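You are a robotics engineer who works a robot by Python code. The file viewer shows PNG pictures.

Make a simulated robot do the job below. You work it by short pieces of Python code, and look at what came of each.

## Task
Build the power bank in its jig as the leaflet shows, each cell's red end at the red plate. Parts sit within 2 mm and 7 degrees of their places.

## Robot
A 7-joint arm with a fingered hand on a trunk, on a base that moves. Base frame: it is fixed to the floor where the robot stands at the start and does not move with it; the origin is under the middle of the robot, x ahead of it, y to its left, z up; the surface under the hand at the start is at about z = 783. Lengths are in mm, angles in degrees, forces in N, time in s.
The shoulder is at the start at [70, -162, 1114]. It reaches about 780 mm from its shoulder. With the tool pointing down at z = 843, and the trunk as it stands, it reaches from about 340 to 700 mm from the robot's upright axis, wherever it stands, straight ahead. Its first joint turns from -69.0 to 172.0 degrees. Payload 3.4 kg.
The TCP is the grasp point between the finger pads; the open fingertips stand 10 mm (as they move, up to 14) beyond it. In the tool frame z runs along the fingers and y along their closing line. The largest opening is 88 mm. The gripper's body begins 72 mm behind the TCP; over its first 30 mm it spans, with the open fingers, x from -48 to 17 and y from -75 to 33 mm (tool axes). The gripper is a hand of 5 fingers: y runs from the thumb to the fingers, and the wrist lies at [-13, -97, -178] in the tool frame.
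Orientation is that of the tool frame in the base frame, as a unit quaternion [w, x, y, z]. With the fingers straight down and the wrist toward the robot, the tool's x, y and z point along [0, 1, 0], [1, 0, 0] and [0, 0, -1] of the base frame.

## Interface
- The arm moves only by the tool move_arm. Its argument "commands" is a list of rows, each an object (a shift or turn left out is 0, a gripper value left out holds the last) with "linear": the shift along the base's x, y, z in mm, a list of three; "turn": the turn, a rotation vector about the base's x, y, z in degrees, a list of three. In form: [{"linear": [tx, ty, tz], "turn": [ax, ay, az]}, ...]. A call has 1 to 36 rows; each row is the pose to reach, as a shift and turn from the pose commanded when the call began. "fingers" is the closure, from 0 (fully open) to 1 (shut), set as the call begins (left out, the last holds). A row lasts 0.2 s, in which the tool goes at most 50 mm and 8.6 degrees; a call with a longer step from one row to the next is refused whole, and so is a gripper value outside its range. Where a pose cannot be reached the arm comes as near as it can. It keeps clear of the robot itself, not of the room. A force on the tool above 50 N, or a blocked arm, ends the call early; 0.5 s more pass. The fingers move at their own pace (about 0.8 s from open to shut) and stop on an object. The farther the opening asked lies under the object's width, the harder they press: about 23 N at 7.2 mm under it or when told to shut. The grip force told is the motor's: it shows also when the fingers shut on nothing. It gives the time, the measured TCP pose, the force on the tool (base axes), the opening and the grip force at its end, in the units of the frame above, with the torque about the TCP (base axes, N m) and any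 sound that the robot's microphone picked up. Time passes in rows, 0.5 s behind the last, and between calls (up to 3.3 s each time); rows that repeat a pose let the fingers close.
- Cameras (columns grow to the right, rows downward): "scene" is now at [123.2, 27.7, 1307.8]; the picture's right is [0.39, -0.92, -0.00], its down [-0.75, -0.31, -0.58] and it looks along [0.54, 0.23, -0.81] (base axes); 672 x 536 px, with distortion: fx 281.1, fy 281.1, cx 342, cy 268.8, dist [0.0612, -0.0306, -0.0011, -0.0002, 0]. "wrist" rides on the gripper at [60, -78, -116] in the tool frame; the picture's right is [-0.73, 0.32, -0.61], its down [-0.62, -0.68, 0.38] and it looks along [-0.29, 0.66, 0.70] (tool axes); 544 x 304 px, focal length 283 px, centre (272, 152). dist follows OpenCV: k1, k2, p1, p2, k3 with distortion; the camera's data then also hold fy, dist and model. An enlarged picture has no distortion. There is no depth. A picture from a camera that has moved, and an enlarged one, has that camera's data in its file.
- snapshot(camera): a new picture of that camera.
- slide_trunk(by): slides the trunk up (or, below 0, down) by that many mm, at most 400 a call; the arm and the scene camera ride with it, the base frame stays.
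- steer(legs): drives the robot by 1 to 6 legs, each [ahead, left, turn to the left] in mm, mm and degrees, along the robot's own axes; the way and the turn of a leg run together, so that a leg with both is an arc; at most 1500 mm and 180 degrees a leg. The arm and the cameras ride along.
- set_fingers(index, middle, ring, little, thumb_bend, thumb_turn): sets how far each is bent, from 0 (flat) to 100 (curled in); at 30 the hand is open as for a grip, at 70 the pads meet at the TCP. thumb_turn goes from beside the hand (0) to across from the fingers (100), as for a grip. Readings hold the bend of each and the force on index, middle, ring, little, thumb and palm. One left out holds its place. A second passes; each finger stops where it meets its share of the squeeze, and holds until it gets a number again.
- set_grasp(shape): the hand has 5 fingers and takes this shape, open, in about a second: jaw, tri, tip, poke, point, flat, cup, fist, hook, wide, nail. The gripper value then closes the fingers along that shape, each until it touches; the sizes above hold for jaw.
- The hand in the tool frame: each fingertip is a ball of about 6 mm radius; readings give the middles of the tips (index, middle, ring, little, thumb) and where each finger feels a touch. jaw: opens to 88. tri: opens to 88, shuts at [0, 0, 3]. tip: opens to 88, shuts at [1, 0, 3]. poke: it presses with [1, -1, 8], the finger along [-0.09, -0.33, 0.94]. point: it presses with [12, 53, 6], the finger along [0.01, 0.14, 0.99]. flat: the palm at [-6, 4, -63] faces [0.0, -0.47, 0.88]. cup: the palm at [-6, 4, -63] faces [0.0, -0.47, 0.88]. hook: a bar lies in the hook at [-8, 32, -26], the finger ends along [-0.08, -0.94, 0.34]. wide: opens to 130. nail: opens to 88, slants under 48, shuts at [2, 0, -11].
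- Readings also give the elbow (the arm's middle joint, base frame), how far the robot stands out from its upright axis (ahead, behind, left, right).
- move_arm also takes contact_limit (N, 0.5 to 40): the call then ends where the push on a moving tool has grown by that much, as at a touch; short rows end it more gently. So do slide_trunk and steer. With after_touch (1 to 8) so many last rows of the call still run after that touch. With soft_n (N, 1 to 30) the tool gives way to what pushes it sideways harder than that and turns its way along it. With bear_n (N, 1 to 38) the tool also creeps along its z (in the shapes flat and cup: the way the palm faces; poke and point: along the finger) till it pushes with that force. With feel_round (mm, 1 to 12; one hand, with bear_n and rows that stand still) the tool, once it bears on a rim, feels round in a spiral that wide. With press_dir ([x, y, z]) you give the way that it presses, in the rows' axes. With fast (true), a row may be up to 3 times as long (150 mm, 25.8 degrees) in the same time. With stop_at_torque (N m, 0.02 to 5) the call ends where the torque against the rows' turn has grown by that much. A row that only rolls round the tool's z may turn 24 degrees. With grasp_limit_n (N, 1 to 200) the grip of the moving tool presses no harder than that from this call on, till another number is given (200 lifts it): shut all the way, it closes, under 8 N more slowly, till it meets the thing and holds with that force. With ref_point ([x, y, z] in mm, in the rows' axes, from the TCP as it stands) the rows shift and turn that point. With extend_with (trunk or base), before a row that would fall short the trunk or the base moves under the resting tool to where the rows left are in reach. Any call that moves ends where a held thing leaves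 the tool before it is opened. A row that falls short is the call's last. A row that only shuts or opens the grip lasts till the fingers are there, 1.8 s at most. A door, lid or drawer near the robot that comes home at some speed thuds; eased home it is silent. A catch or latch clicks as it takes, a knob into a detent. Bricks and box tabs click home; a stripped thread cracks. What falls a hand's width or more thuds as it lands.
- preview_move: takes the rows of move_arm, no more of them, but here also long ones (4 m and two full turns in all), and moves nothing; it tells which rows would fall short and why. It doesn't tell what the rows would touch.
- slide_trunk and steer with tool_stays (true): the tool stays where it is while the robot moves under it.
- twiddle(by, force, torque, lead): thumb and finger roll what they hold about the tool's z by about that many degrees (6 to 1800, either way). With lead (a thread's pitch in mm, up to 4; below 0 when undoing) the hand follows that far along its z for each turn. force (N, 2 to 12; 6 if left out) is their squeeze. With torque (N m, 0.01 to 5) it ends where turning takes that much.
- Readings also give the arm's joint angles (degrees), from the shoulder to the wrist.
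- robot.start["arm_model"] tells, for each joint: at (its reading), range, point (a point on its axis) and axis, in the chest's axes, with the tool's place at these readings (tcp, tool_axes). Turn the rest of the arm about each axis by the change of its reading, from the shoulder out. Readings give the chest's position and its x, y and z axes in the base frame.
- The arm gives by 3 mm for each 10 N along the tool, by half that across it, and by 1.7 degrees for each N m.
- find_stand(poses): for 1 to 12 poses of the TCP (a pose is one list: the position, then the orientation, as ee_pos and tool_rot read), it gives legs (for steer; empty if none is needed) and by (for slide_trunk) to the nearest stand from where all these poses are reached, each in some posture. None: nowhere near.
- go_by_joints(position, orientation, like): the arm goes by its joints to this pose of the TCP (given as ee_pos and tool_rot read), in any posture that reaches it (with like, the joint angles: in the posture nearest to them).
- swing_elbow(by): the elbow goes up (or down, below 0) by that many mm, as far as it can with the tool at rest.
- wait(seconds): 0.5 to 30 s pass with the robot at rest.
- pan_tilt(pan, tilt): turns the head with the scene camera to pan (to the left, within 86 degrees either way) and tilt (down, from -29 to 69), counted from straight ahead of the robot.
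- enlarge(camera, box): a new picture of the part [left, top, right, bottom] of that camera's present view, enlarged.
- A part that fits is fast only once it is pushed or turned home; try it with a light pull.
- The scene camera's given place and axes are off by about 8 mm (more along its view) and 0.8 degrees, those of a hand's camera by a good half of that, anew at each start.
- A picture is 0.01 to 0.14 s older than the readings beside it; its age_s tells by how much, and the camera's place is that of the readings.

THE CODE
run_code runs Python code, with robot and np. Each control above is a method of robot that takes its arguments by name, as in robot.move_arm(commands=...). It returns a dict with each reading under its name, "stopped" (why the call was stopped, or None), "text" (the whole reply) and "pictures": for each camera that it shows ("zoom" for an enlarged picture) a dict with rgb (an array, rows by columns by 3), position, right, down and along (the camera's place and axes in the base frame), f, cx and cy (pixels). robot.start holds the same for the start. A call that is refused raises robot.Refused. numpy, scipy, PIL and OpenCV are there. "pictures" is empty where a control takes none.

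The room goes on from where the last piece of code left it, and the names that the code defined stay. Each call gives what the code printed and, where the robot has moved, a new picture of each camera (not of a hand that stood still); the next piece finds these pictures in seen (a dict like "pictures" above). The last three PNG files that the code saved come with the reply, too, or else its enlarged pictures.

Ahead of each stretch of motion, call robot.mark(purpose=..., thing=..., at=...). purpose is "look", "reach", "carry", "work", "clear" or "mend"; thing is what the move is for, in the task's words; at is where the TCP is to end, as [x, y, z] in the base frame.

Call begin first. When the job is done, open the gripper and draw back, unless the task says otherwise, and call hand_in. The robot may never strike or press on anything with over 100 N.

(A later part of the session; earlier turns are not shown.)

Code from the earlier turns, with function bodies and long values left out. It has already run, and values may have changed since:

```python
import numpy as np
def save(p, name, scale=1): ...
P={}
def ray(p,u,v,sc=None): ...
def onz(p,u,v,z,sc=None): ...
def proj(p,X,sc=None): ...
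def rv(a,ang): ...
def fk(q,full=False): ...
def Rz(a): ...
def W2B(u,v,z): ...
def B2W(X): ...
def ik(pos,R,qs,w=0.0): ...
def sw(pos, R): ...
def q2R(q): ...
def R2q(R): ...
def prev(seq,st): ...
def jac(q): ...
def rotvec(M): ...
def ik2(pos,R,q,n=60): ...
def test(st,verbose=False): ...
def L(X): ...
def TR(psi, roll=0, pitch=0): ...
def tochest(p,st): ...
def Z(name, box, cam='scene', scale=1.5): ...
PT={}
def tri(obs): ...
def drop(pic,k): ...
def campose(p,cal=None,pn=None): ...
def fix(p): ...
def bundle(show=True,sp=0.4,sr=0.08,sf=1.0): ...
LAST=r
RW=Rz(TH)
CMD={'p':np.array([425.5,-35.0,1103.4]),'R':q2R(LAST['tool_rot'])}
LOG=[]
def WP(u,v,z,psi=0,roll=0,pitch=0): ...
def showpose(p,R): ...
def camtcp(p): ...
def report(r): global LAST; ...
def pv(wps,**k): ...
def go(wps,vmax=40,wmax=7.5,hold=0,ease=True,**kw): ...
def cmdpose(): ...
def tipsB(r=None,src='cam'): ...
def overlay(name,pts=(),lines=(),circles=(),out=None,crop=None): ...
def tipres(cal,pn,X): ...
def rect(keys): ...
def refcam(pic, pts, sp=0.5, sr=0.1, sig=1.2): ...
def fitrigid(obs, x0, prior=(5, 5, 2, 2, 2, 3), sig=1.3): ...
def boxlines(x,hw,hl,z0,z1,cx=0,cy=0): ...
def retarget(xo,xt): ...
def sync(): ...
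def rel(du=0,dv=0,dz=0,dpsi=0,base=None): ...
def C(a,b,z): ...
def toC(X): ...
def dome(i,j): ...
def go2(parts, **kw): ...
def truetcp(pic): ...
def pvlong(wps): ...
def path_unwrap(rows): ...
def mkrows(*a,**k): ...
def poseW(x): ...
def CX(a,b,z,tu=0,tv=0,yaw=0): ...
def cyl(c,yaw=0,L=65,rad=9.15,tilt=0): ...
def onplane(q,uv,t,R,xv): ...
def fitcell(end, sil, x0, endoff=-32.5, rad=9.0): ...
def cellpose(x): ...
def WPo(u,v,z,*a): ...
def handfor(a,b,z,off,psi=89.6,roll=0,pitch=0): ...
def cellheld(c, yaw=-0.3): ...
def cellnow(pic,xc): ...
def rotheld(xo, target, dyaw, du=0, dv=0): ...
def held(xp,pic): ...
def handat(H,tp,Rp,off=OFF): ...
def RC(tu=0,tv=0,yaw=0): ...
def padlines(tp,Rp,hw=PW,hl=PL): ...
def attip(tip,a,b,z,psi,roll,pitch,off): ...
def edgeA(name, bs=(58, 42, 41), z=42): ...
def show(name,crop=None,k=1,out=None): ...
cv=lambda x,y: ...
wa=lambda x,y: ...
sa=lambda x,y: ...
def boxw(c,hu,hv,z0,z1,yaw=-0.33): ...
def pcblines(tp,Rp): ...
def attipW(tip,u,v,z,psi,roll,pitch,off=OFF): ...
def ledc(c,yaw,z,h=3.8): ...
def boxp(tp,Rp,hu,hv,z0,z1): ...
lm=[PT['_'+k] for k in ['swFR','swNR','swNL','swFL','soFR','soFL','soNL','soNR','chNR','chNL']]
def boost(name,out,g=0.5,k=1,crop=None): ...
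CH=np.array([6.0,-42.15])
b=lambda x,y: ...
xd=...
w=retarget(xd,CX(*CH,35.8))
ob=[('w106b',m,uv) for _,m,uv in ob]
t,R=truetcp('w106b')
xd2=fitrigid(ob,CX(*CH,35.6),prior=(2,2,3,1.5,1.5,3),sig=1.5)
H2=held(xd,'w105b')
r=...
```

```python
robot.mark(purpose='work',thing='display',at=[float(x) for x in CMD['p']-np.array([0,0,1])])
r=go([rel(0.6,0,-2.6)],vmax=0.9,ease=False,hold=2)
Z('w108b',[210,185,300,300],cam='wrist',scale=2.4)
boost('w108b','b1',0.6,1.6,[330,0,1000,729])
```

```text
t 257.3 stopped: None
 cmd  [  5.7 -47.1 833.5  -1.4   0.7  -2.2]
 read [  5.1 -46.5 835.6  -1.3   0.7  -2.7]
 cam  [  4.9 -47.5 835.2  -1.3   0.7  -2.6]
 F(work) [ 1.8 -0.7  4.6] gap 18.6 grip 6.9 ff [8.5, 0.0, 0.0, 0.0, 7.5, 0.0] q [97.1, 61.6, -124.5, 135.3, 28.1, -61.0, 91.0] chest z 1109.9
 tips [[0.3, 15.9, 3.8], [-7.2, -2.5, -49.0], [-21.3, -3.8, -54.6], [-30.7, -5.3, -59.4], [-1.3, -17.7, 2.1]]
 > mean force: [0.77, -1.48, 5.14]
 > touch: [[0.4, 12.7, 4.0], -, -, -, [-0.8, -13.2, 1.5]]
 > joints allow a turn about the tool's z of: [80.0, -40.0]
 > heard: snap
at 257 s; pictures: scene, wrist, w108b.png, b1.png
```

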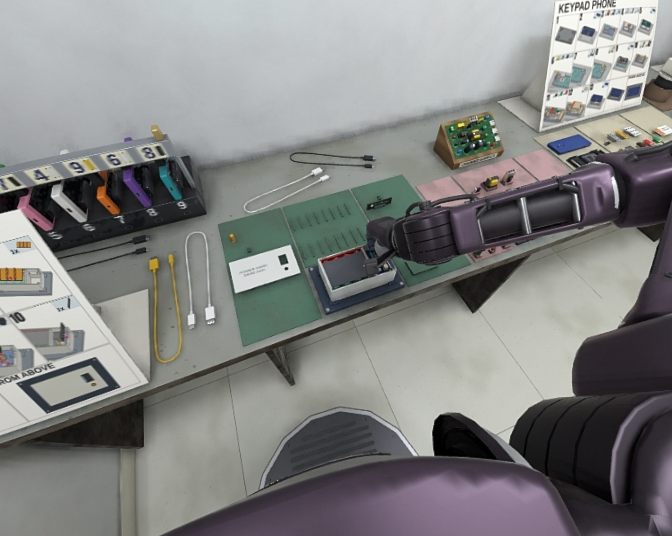

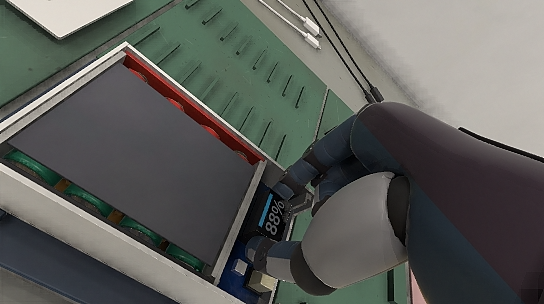

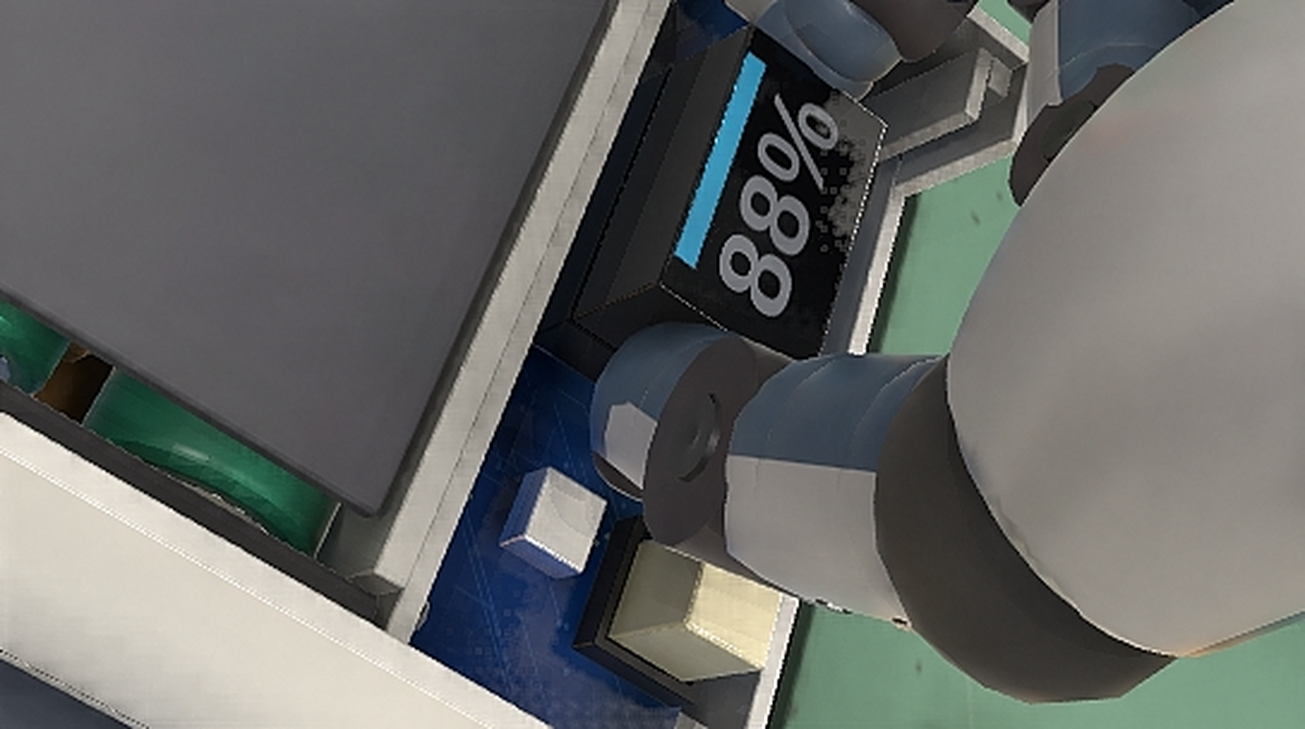

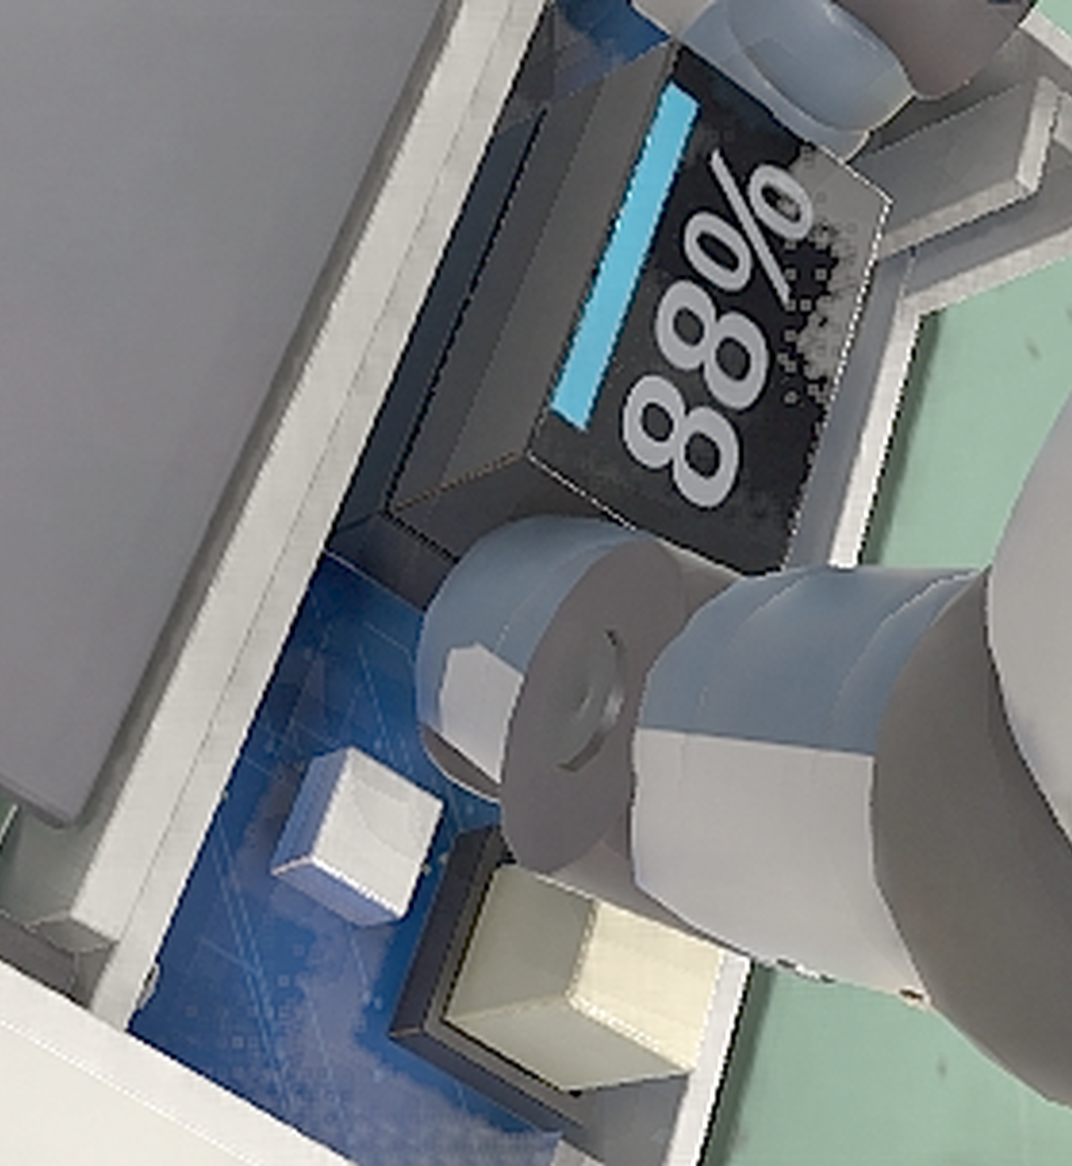

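```python
show('w104a'); show('w103a',crop=[140,0,380,160],k=4)
BT=np.array([192.3,212.4,802.4]); SW=np.array([-19.05,-42.15]); sw=B2W(C(*SW,48))
for psi,rl in [(106,0),(106,-8),(96,0),(96,-8),(86,0),(86,-6)]:
    w=[rel(0,0,30),WPo(100,90,875,psi*0.5,rl/2,-2),WPo(180,200,840,psi*0.95,rl,-3),WPo(BT[0],BT[1],816,psi,rl,-3),WPo(BT[0],BT[1],802,psi,rl,-3),WPo(BT[0],BT[1],835,psi,rl,-3),WPo(80,80,875,psi-8,rl,-3),WPo(sw[0],sw[1],865,psi-17,rl,-3),WPo(sw[0],sw[1],838,psi-17,rl,-3)]
    print(psi,rl); pvlong(w)
```

```text
w104a (1196, 668) wrist [ 95.2 196.5 912.2]
w103a (960, 640) wrist [ 97.8 198.9 927.4]
106 0
would fall short: row 4, 5, 6 (row 4: joint 5 at its end (1 is at the shoulder); short by 31.0 mm and 5.0 degrees; another posture of the arm reaches the last pose; with extend_with the robot looks for a place from which the rows are in reach)
106 -8
would fall short: row 4, 5 (row 4: the arm is stretched; short by 6.0 mm and 1.0 degrees; another posture of the arm reaches the last pose; with extend_with the robot looks for a place from which the rows are in reach)
96 0
would fall short: row 4, 5, 6 (row 4: the arm is stretched; short by 13.0 mm and 2.0 degrees; another posture of the arm reaches the last pose; with extend_with the robot looks for a place from which the rows are in reach)
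96 -8
every row is in reach
86 0
every row is in reach
86 -6
every row is in reach
at 257 s; pictures: scene, wrist, v_w104a.png, v_w103a.png
```

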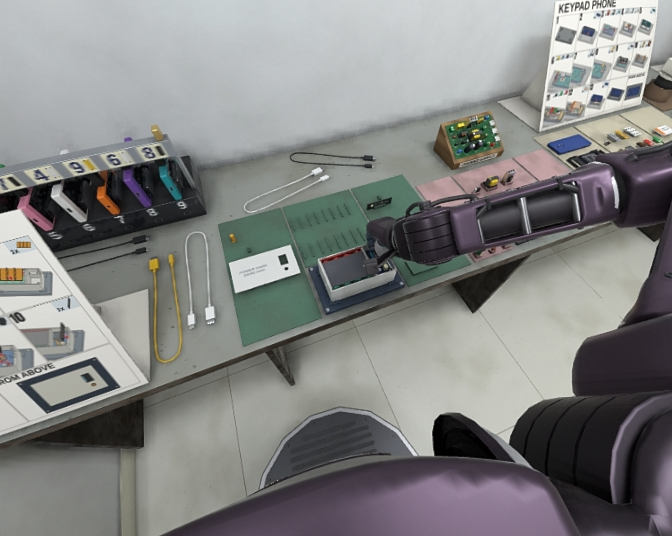

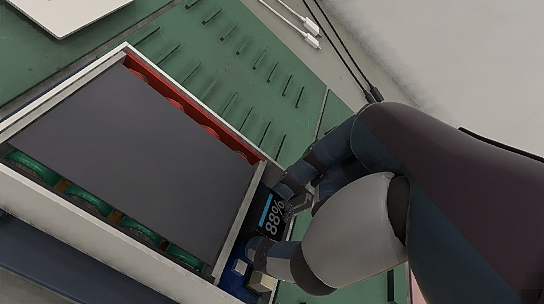

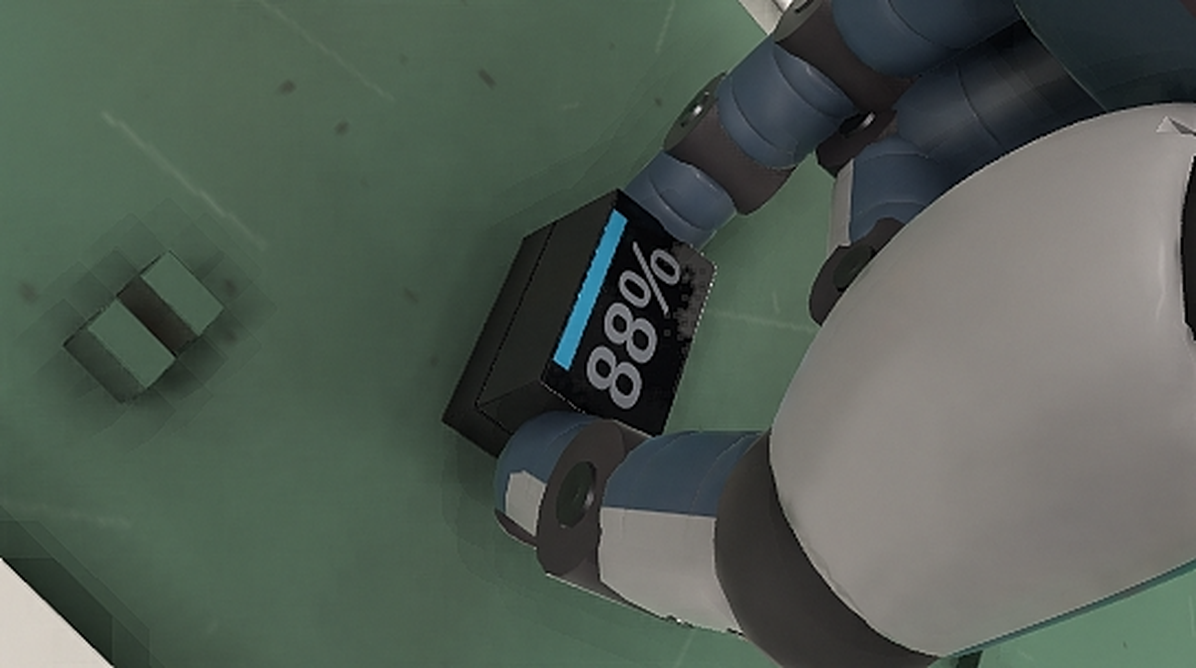

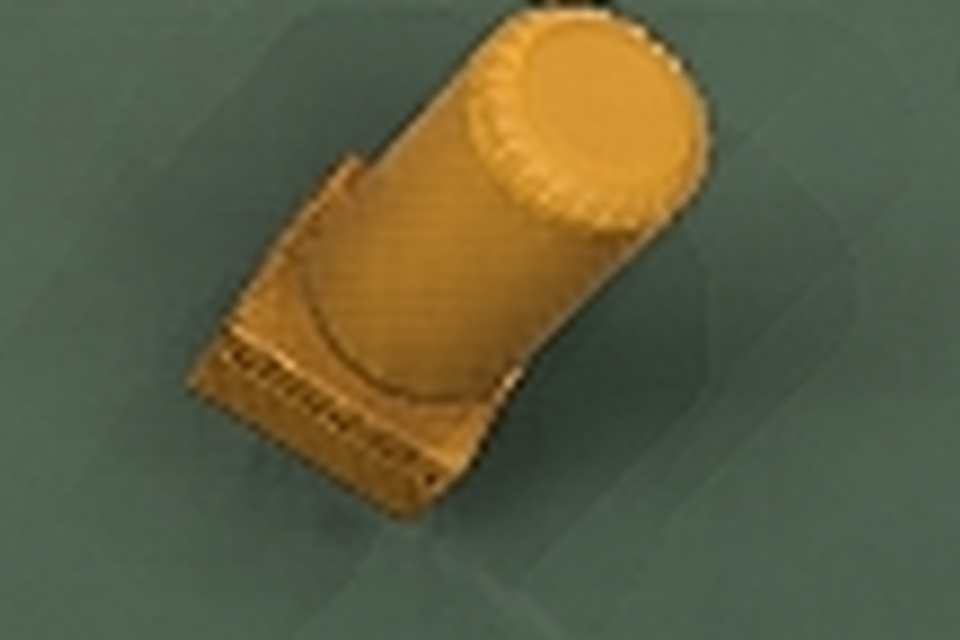

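```python
q=fix(P['w103a']); f=lambda x,y:(140+x/4,y/4)
A=B2W(onz(q,*f(188,385),782.1)); Bq=B2W(onz(q,*f(410,521),782.1)); print(A,Bq,np.degrees(np.arctan2(*(A-Bq)[[1,0]]))-90,np.linalg.norm(A-Bq))
print([B2W(onz(q,*f(*p),786.5)) for p in [(226,326),(462,474),(352,155)]],B2W(onz(q,*f(610,100),802.4)))
robot.mark(purpose='clear',thing='display',at=[float(x) for x in CMD['p']+np.array([0,0,24])])
r=go2([([rel(0,0,2.2)],dict(vmax=2.2,ease=False,hold=1)),([rel(0,0,24)],dict(vmax=14))],fingers=0.67)
tipc=[0.5,-0.6,3.0]
robot.mark(purpose='reach',thing='button',at=[float(x) for x in W2B(BT[0],BT[1],802.5)])
wps=[WPo(80,60,874,36,-1,-2),WPo(175,190,842,80,-3,-3),attipW(tipc,BT[0],BT[1],813.5,88,-3,-3)]
r=go(wps,wmax=8,fingers=0.79)
t,R=LOG[-1]['cam']
def vcyl(tp,Rp,rad,z0,z1): return [[tp+Rp@np.array([rad*np.cos(a),rad*np.sin(a),z]) for a in np.linspace(0,2*np.pi,30)] for z in (z0,z1)]
Z('w109a',[205,160,315,290],cam='wrist',scale=2.2)
overlay('w109a',lines=boxw(BT,4.2,4.2,782.1,786.5,16.5)+vcyl(W2B(BT[0],BT[1],0),RW,3.75,786.5,802.4),circles=[(t+R@np.array(LAST['fingertips'][i]),6) for i in (0,4)])
Z('s109a',[356,238,398,278],scale=1.8)
```

```text
[188.4 214.7 782.1] [191.1 206.4 782.1] 17.948327229666134 8.66442062807098
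[array([188.3, 215. , 786.5]), array([191. , 206.3, 786.5]), array([196.6, 217.2, 786.5])] [194.1 211.8 802.4]
t 258.8 stopped: None
 cmd  [  5.7 -47.1 857.5  -1.4   0.7  -2.2]
 read [  5.5 -48.7 857.6  -1.3   0.7  -2.4]
 cam  [  4.9 -48.7 857.8  -1.4   0.6  -2.7]
 F(work) [1.  0.5 0.6] gap 31.0 grip 0.0 ff [0.1, 0.1, 0.0, 0.0, 0.0, 0.0] q [100.7, 62.8, -123.1, 136.9, 33.4, -62.1, 88.1] chest z 1109.9
 tips [[-0.2, 20.9, 2.4], [-7.7, -3.2, -39.7], [-21.2, -6.0, -49.0], [-30.3, -6.8, -52.8], [0.0, -21.6, 2.4]]
 > joints allow a turn about the tool's z of: [90.0, -40.0]
t 262.6 stopped: None
 cmd  [193.3 214.  816.5  88.2  -3.   -3. ]
 read [195.7 214.3 815.2  88.1  -3.1  -3.1]
 cam  [195.3 213.7 814.2  88.1  -3.2  -3.4]
 F(work) [-0.2  0.5  0.1] gap 18.5 grip 0.0 ff [0.0, 0.0, 0.0, 0.0, 0.1, 0.0] q [77.4, -1.4, -92.0, 33.6, 122.3, -58.9, -74.0] chest z 1111.3
 tips [[-0.8, 14.2, 2.9], [-8.4, -2.9, -40.8], [-20.6, -6.6, -46.8], [-30.6, -8.1, -51.9], [-0.3, -16.0, 1.4]]
 > joints allow a turn about the tool's z of: [30.0, 0.0]
at 263 s; pictures: scene, wrist, w109a.png, s109a.png
```

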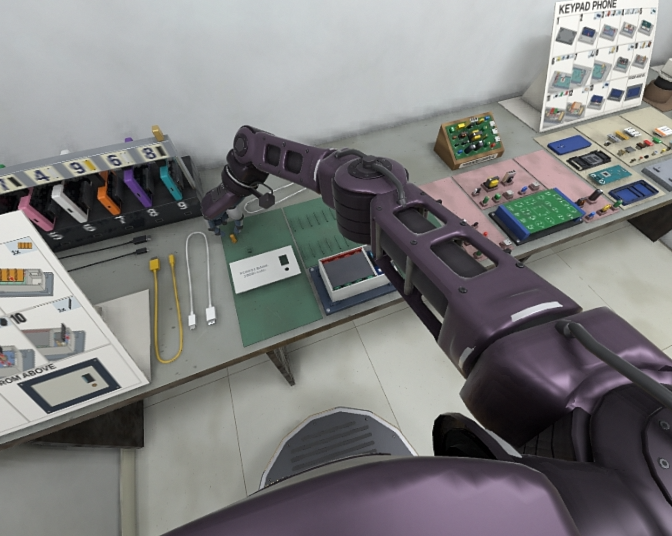

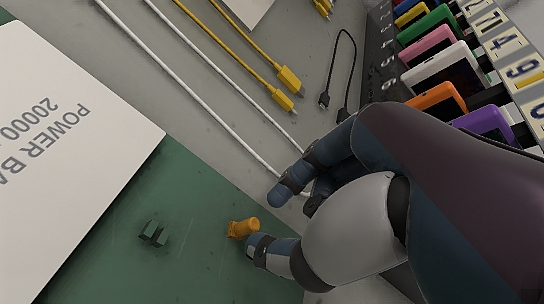

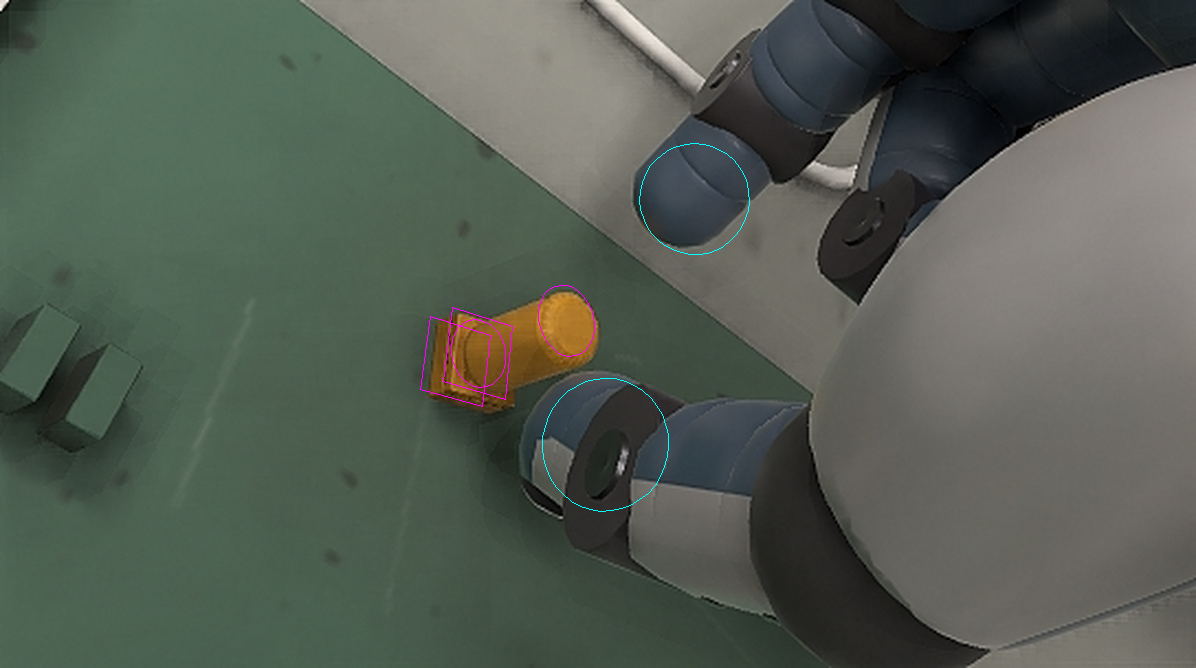

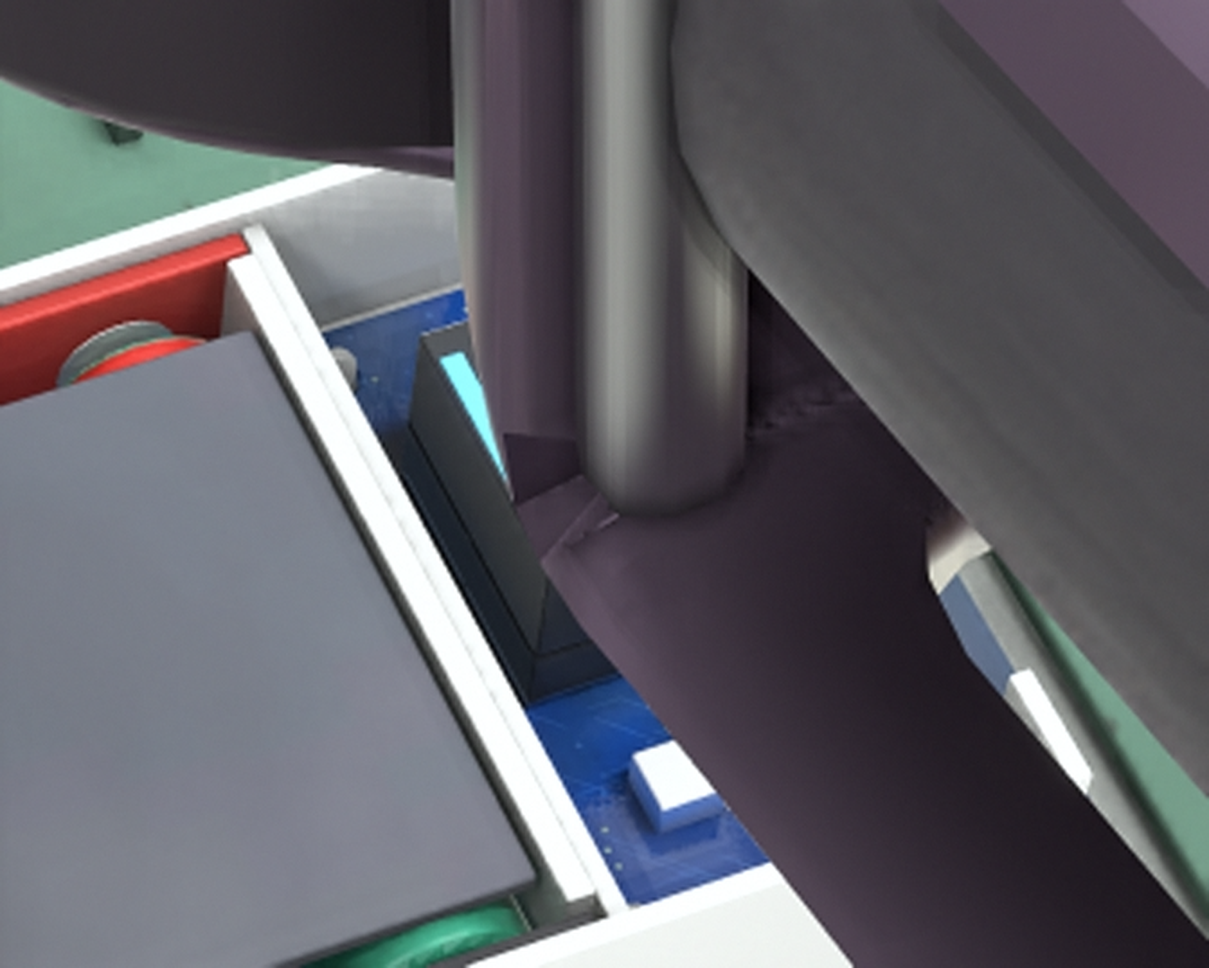

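```python
Z('s109b',[212,218,252,250],scale=1.6)
refcam('s91a',{'btn':(297,579)},sp=0.01,sr=0.001)
X=tri([(fix(P['w109a']),(568,327)),(fix(P['w103a']),f(610,100)),(fix(P['s91a']),(297,577))]); print(B2W(X))
print(B2W(tri([(fix(P['w109a']),(568,327)),(fix(P['s91a']),(297,577))])))
```

```text
refcam ('scene', 130) [ 0.   -0.01  0.   -0.   -0.   -0.  ] before [ 6.6 -5.5] after [ 6.5 -5.4]
[193.3 212.1 802.1]
[193.4 212.6 801.2]
at 263 s; pictures: s109b.png
```

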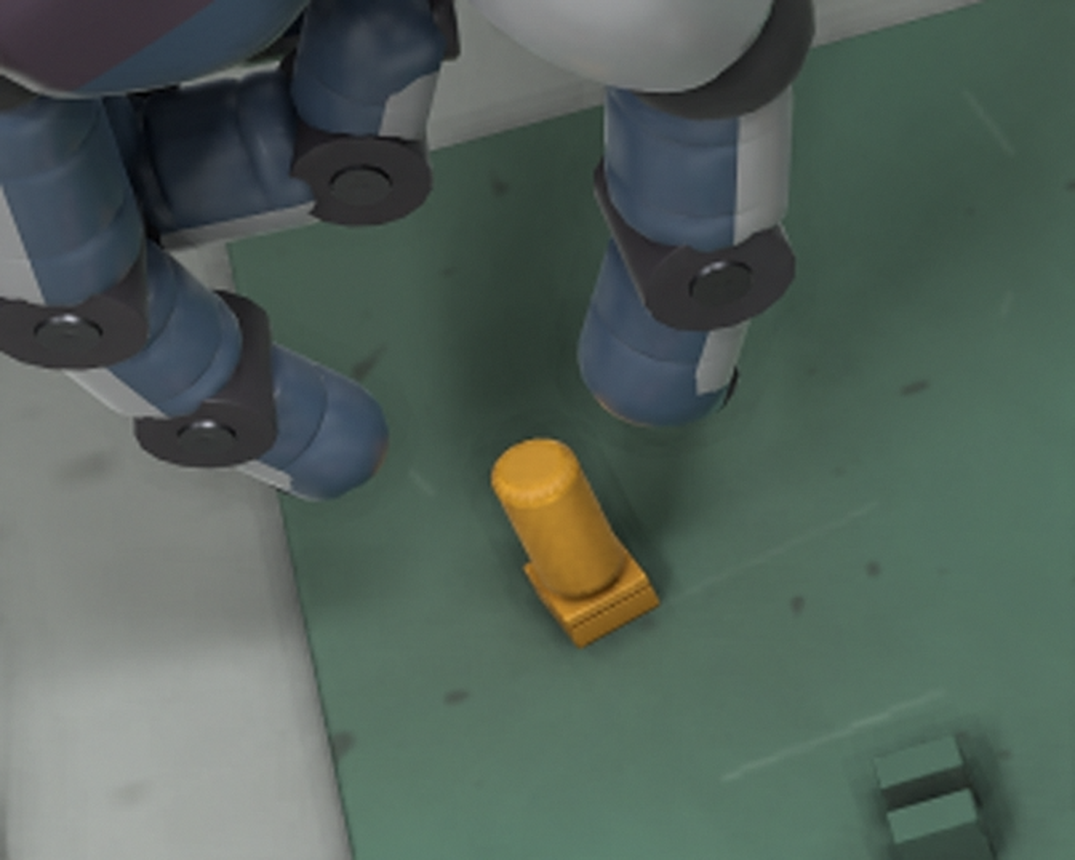

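```python
qs,qw=fix(P['s109b']),fix(P['w109a'])
Xb=B2W(tri([(qw,(568,327)),(qs,(534,466))])); Xi=B2W(tri([(qw,(686,194)),(qs,(326,438))])); Xt=B2W(tri([(qw,(588,440)),(qs,(652,356))]))
print(Xb,Xi,Xt,(Xi+Xt)/2)
t,R=LOG[-1]['cam']; print(R.T@(W2B(*Xi)-t),R.T@(W2B(*Xt)-t))
```

```text
[193.1 212.3 801.7] [195.9 228.6 810.7] [194.4 198.2 810.1] [195.2 213.4 810.4]
[ 0.1 14.6  4.4] [  0.5 -15.7   3.2]
at 263 s; pictures: none, as the robot has not moved
```

```python
r=go([rel(-1.9,-1.1,-4),rel(-1.9,-1.1,-12)],contact_limit=2.5)
if r['stopped']: sync()
Z('w110a',[215,160,315,280],cam='wrist',scale=2.2)
Z('s110b',[212,218,252,250],scale=1.6)
```

```text
t 263.6 stopped: None
 cmd  [191.4 212.9 804.5  88.2  -3.   -3. ]
 read [192.3 212.3 805.1  88.   -3.   -3.2]
 cam  [192.1 212.3 804.3  88.1  -3.1  -3.4]
 F(work) [-0.4  0.5 -0.2] gap 18.5 grip 0.1 ff [0.1, 0.0, 0.1, 0.0, 0.1, 0.0] q [76.1, -1.0, -91.8, 33.9, 121.8, -58.1, -74.6] chest z 1111.3
 tips [[-0.8, 14.2, 2.9], [-8.4, -2.9, -40.8], [-20.6, -6.6, -46.8], [-30.6, -8.1, -51.9], [-0.3, -16.0, 1.4]]
 > joints allow a turn about the tool's z of: [30.0, 0.0]
at 264 s; pictures: scene, wrist, w110a.png, s110b.png
```

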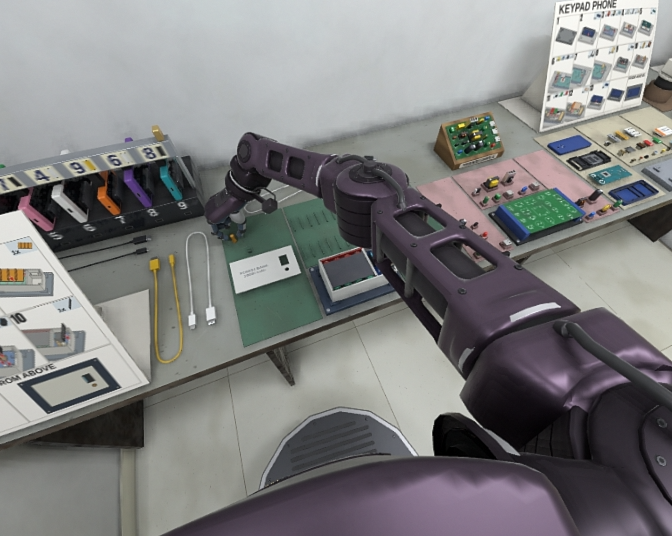

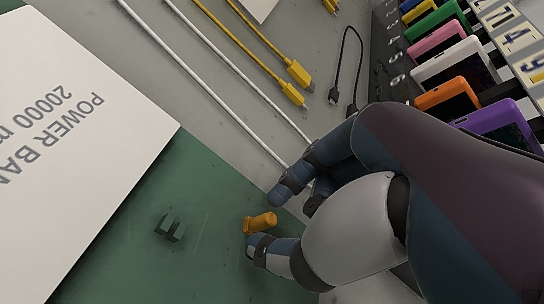

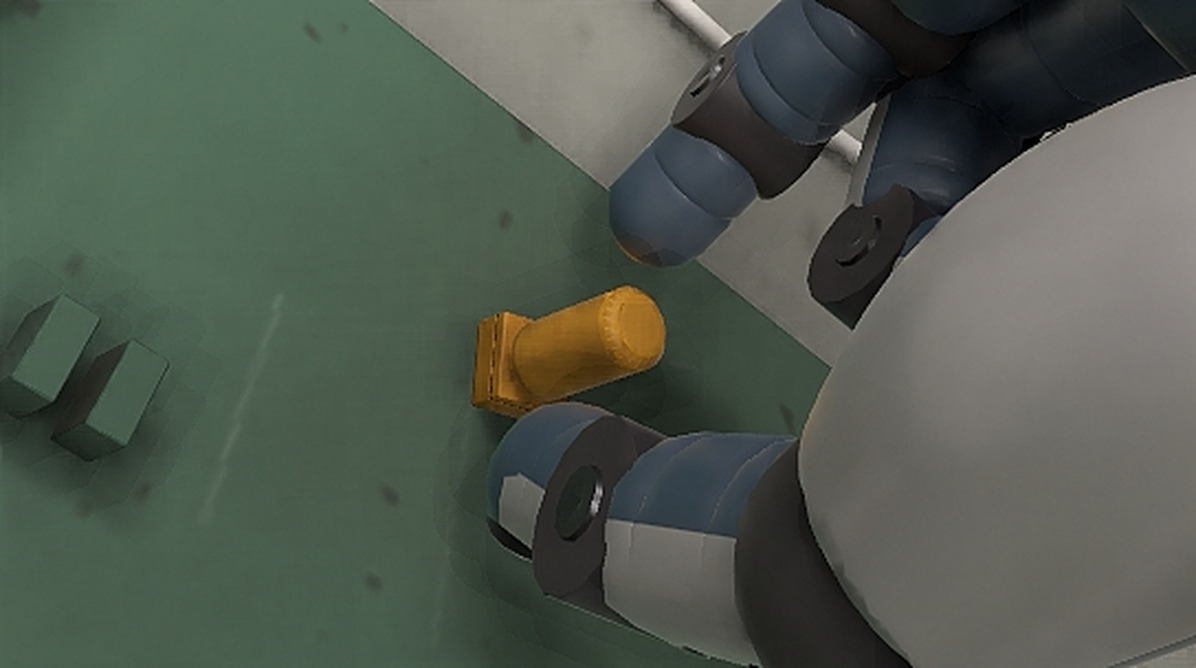

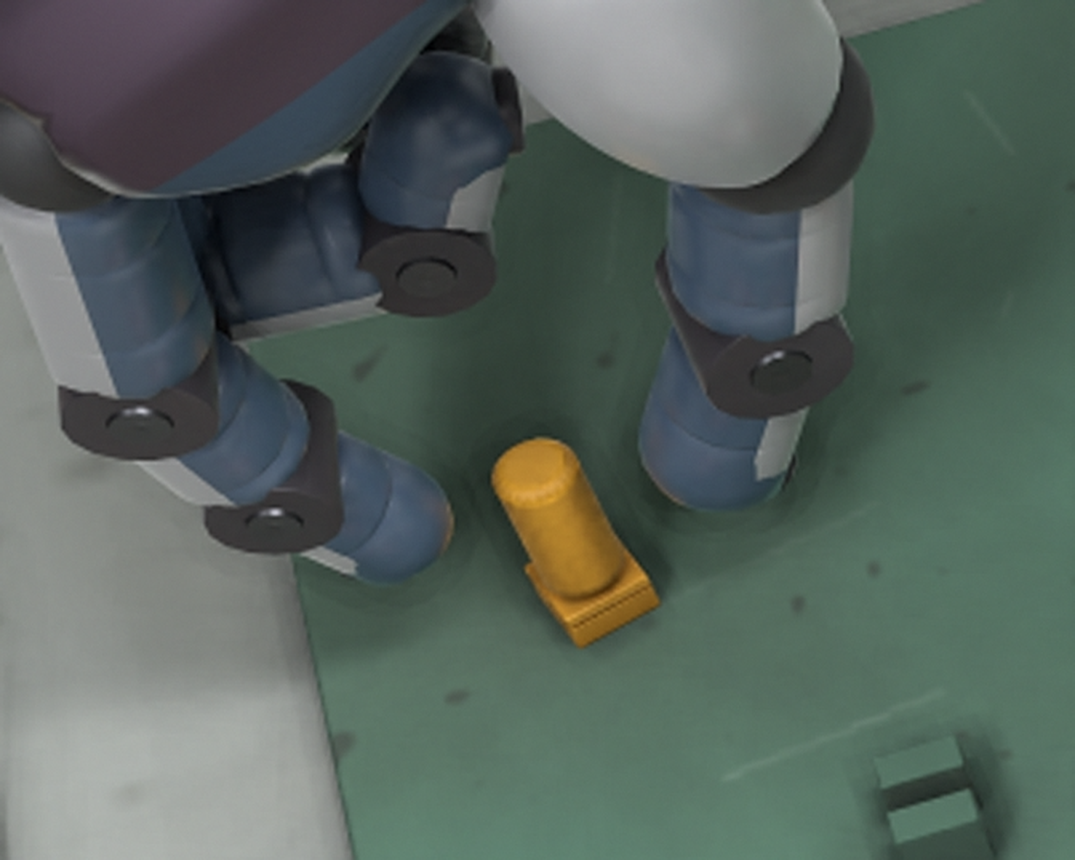

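```python
qs,qw=fix(P['s110b']),fix(P['w110a'])
Xb=B2W(tri([(qw,(636,329)),(qs,(534,466))])); Xi=B2W(tri([(qw,(667,208)),(qs,(391,522))])); Xt=B2W(tri([(qw,(563,478)),(qs,(713,440))]))
print(Xb,Xi,Xt,(Xi+Xt)/2-Xb)
t,R=LOG[-1]['cam']; print(R.T@(W2B(*Xi)-t),R.T@(W2B(*Xt)-t), R.T@(W2B(*Xb)-t))
```

```text
[192.6 212.4 802.6] [191.8 226.3 802.2] [190.7 196.1 801.3] [-1.4 -1.1 -0.9]
[ 0.9 13.9  3. ] [  0.9 -16.4   2. ] [-0.4 -0.   1.7]
at 264 s; pictures: none, as the robot has not moved
```

```python
r=go([rel(1.4,0.8,-2.3)],hold=1)
Z('w111a',[215,160,315,280],cam='wrist',scale=2.2)
Z('s111b',[212,218,252,250],scale=1.6)
```

```text
t 264.1 stopped: None
 cmd  [192.8 213.7 802.2  88.2  -3.   -3. ]
 read [193.9 212.9 800.2  88.   -3.   -3.2]
 cam  [193.3 212.9 799.9  88.1  -3.1  -3.4]
 F(work) [-0.1 -0.3  0. ] gap 18.5 grip 0.1 ff [0.0, 0.0, 0.1, 0.1, 0.0, 0.0] q [75.7, -1.9, -91.5, 31.9, 121.9, -58.6, -75.8] chest z 1111.3
 tips [[-0.8, 14.2, 2.9], [-8.4, -2.9, -40.8], [-20.6, -6.6, -46.8], [-30.6, -8.1, -51.9], [-0.3, -16.0, 1.4]]
 > joints allow a turn about the tool's z of: [30.0, 0.0]
at 264 s; pictures: scene, wrist, w111a.png, s111b.png
```

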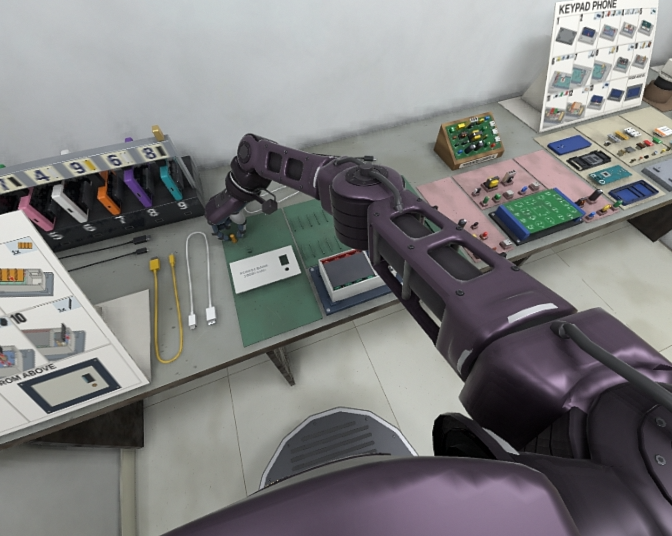

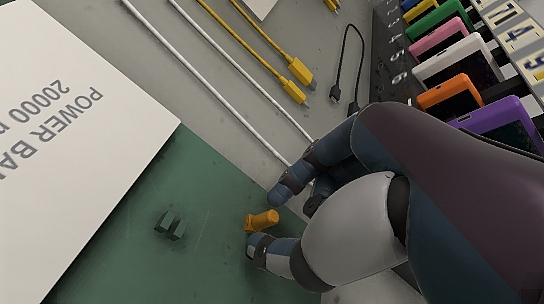

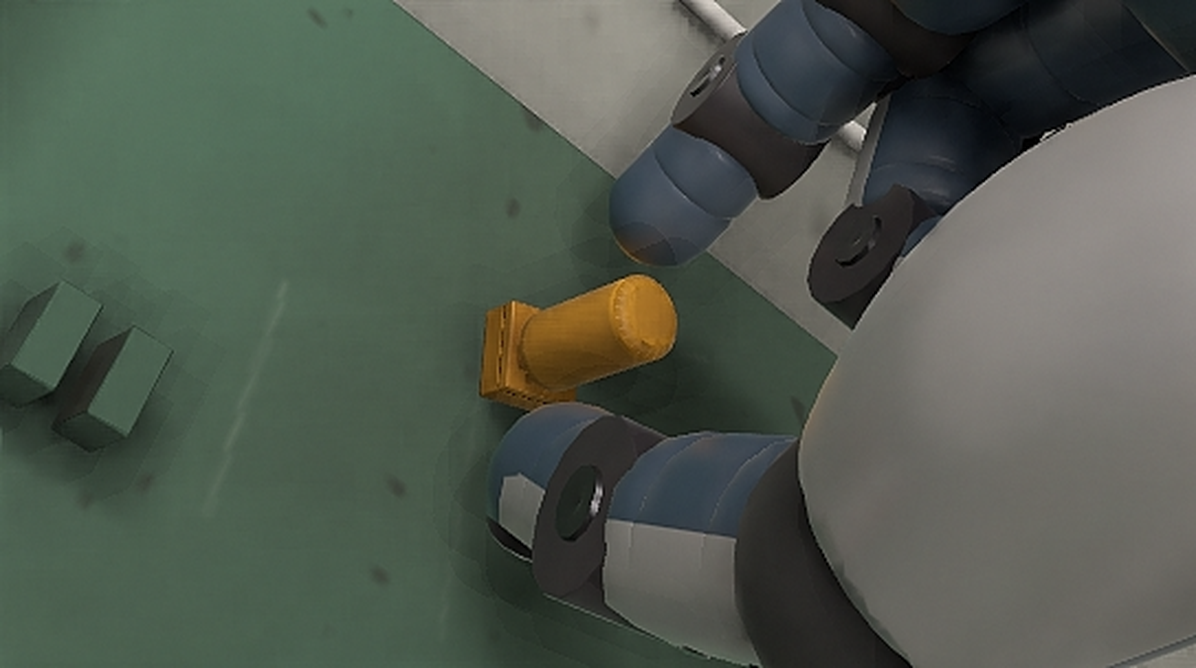

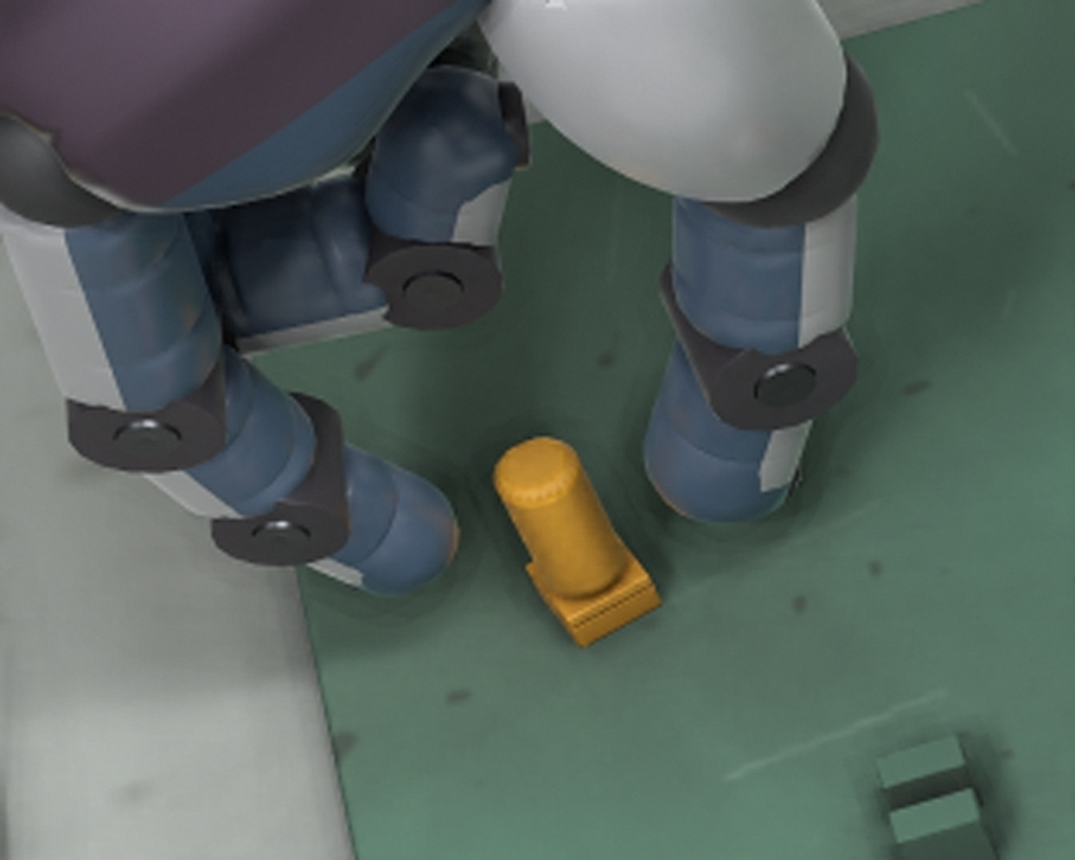

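```python
qs,qw=fix(P['s111b']),fix(P['w111a'])
Xb=B2W(tri([(qw,(648,318)),(qs,(536,465))])); Xi=B2W(tri([(qw,(667,208)),(qs,(397,535))])); Xt=B2W(tri([(qw,(563,478)),(qs,(718,452))]))
e=(Xi+Xt)/2-Xb; print(Xb,Xi,Xt,e)
if abs(e[0])<0.9 and abs(e[1])<1.3 and -5.5<e[2]<-2:
    r=go([rel()],fingers=0.98,grasp_limit_n=3.2)
    Z('w112a',[215,160,315,280],cam='wrist',scale=2.2)
    Z('s112b',[212,218,252,250],scale=1.6)
```

```text
[192.4 212.1 802.3] [193.  226.7 798.4] [191.4 196.3 798.2] [-0.2 -0.7 -4. ]
t 265.4 stopped: None
 cmd  [192.8 213.7 802.2  88.2  -3.   -3. ]
 read [193.7 213.1 800.5  88.   -3.2  -3.2]
 cam  [193.1 213.1 800.2  88.2  -3.1  -3.4]
 F(work) [ 0.2 -0.9  1.1] gap 4.3 grip 3.2 ff [2.9, 0.0, 0.1, 0.1, 2.7, 0.1] q [75.7, -1.9, -91.5, 32.0, 121.9, -58.5, -75.7] chest z 1111.3
 tips [[0.7, 8.1, 4.0], [-7.2, -3.1, -44.6], [-21.0, -4.6, -49.8], [-30.0, -5.7, -54.7], [0.1, -8.8, 1.8]]
 > mean force: [-0.05, 0.11, 0.19]
 > touch: [[1.4, 4.9, 2.2], -, -, -, [0.5, -4.4, 2.7]]
 > joints allow a turn about the tool's z of: [30.0, 0.0]
at 265 s; pictures: scene, wrist, w112a.png, s112b.png
```

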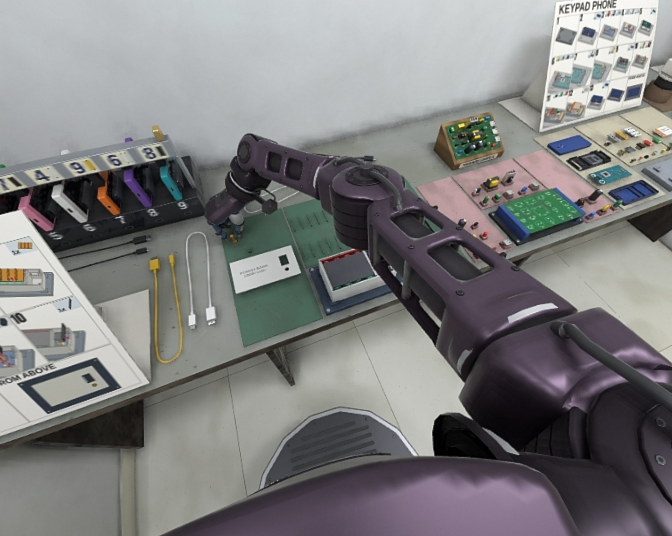

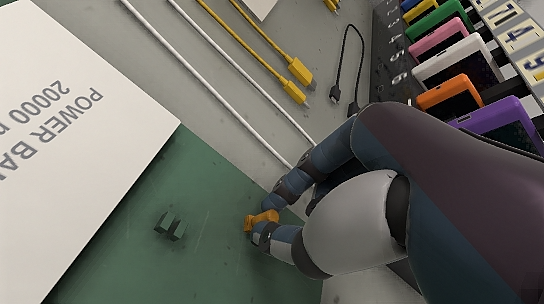

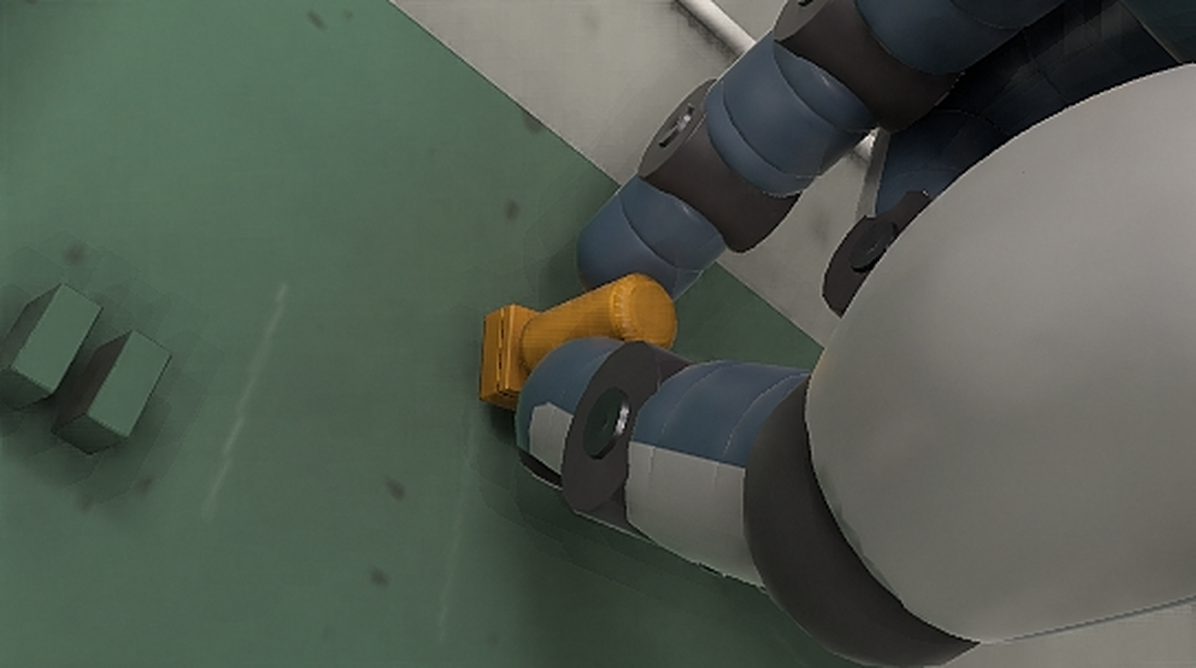

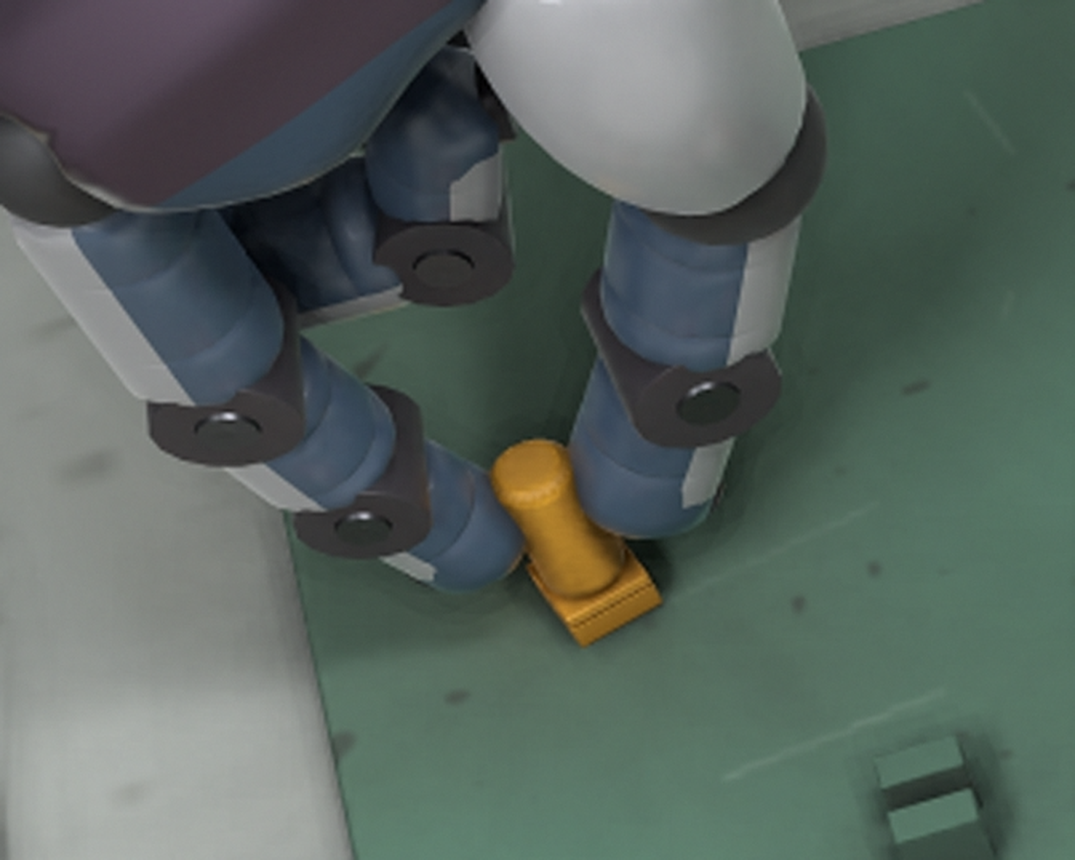

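```python
print(lm)
print({k:np.round(toC(PT[k]),2).tolist() for k in PT if k.startswith('_')})
```

```text
[array([417.3,  98.5, 821.8]), array([411.8, 100. , 821.8]), array([413.2, 105.5, 821.8]), array([418.7, 104. , 821.8]), array([414.5,  85. , 821.3]), array([417.2,  95. , 821.3]), array([407.1,  97.7, 821.3]), array([404.5,  87.7, 821.3]), array([429.3,  93.8, 825.8]), array([431.5, 102.2, 825.8])]
{'_swFL': [-16.2, -39.3, 30.9], '_swFR': [-16.2, -45.0, 30.9], '_swNR': [-21.9, -45.0, 30.9], '_swNL': [-21.9, -39.3, 30.9], '_soFL': [-15.4, -48.45, 30.4], '_soFR': [-15.4, -58.75, 30.4], '_soNR': [-25.8, -58.75, 30.4], '_soNL': [-25.8, -48.45, 30.4], '_siFL': [-16.45, -49.45, 30.4], '_siFR': [-16.45, -57.75, 30.4], '_siNR': [-24.75, -57.75, 30.4], '_siNL': [-24.75, -49.45, 30.4], '_chNR': [-3.35, -46.5, 34.9], '_chNL': [-3.35, -37.8, 34.9], '_chFR': [15.35, -46.5, 34.9], '_chFL': [15.35, -37.8, 34.9], '_chNLb': [-3.35, -37.8, 26.9], '_chNRb': [-3.35, -46.5, 26.9], '_swNLb': [-21.9, -39.3, 26.9], '_soNLb': [-25.8, -48.45, 26.9]}
at 265 s; pictures: none, as the robot has not moved
```

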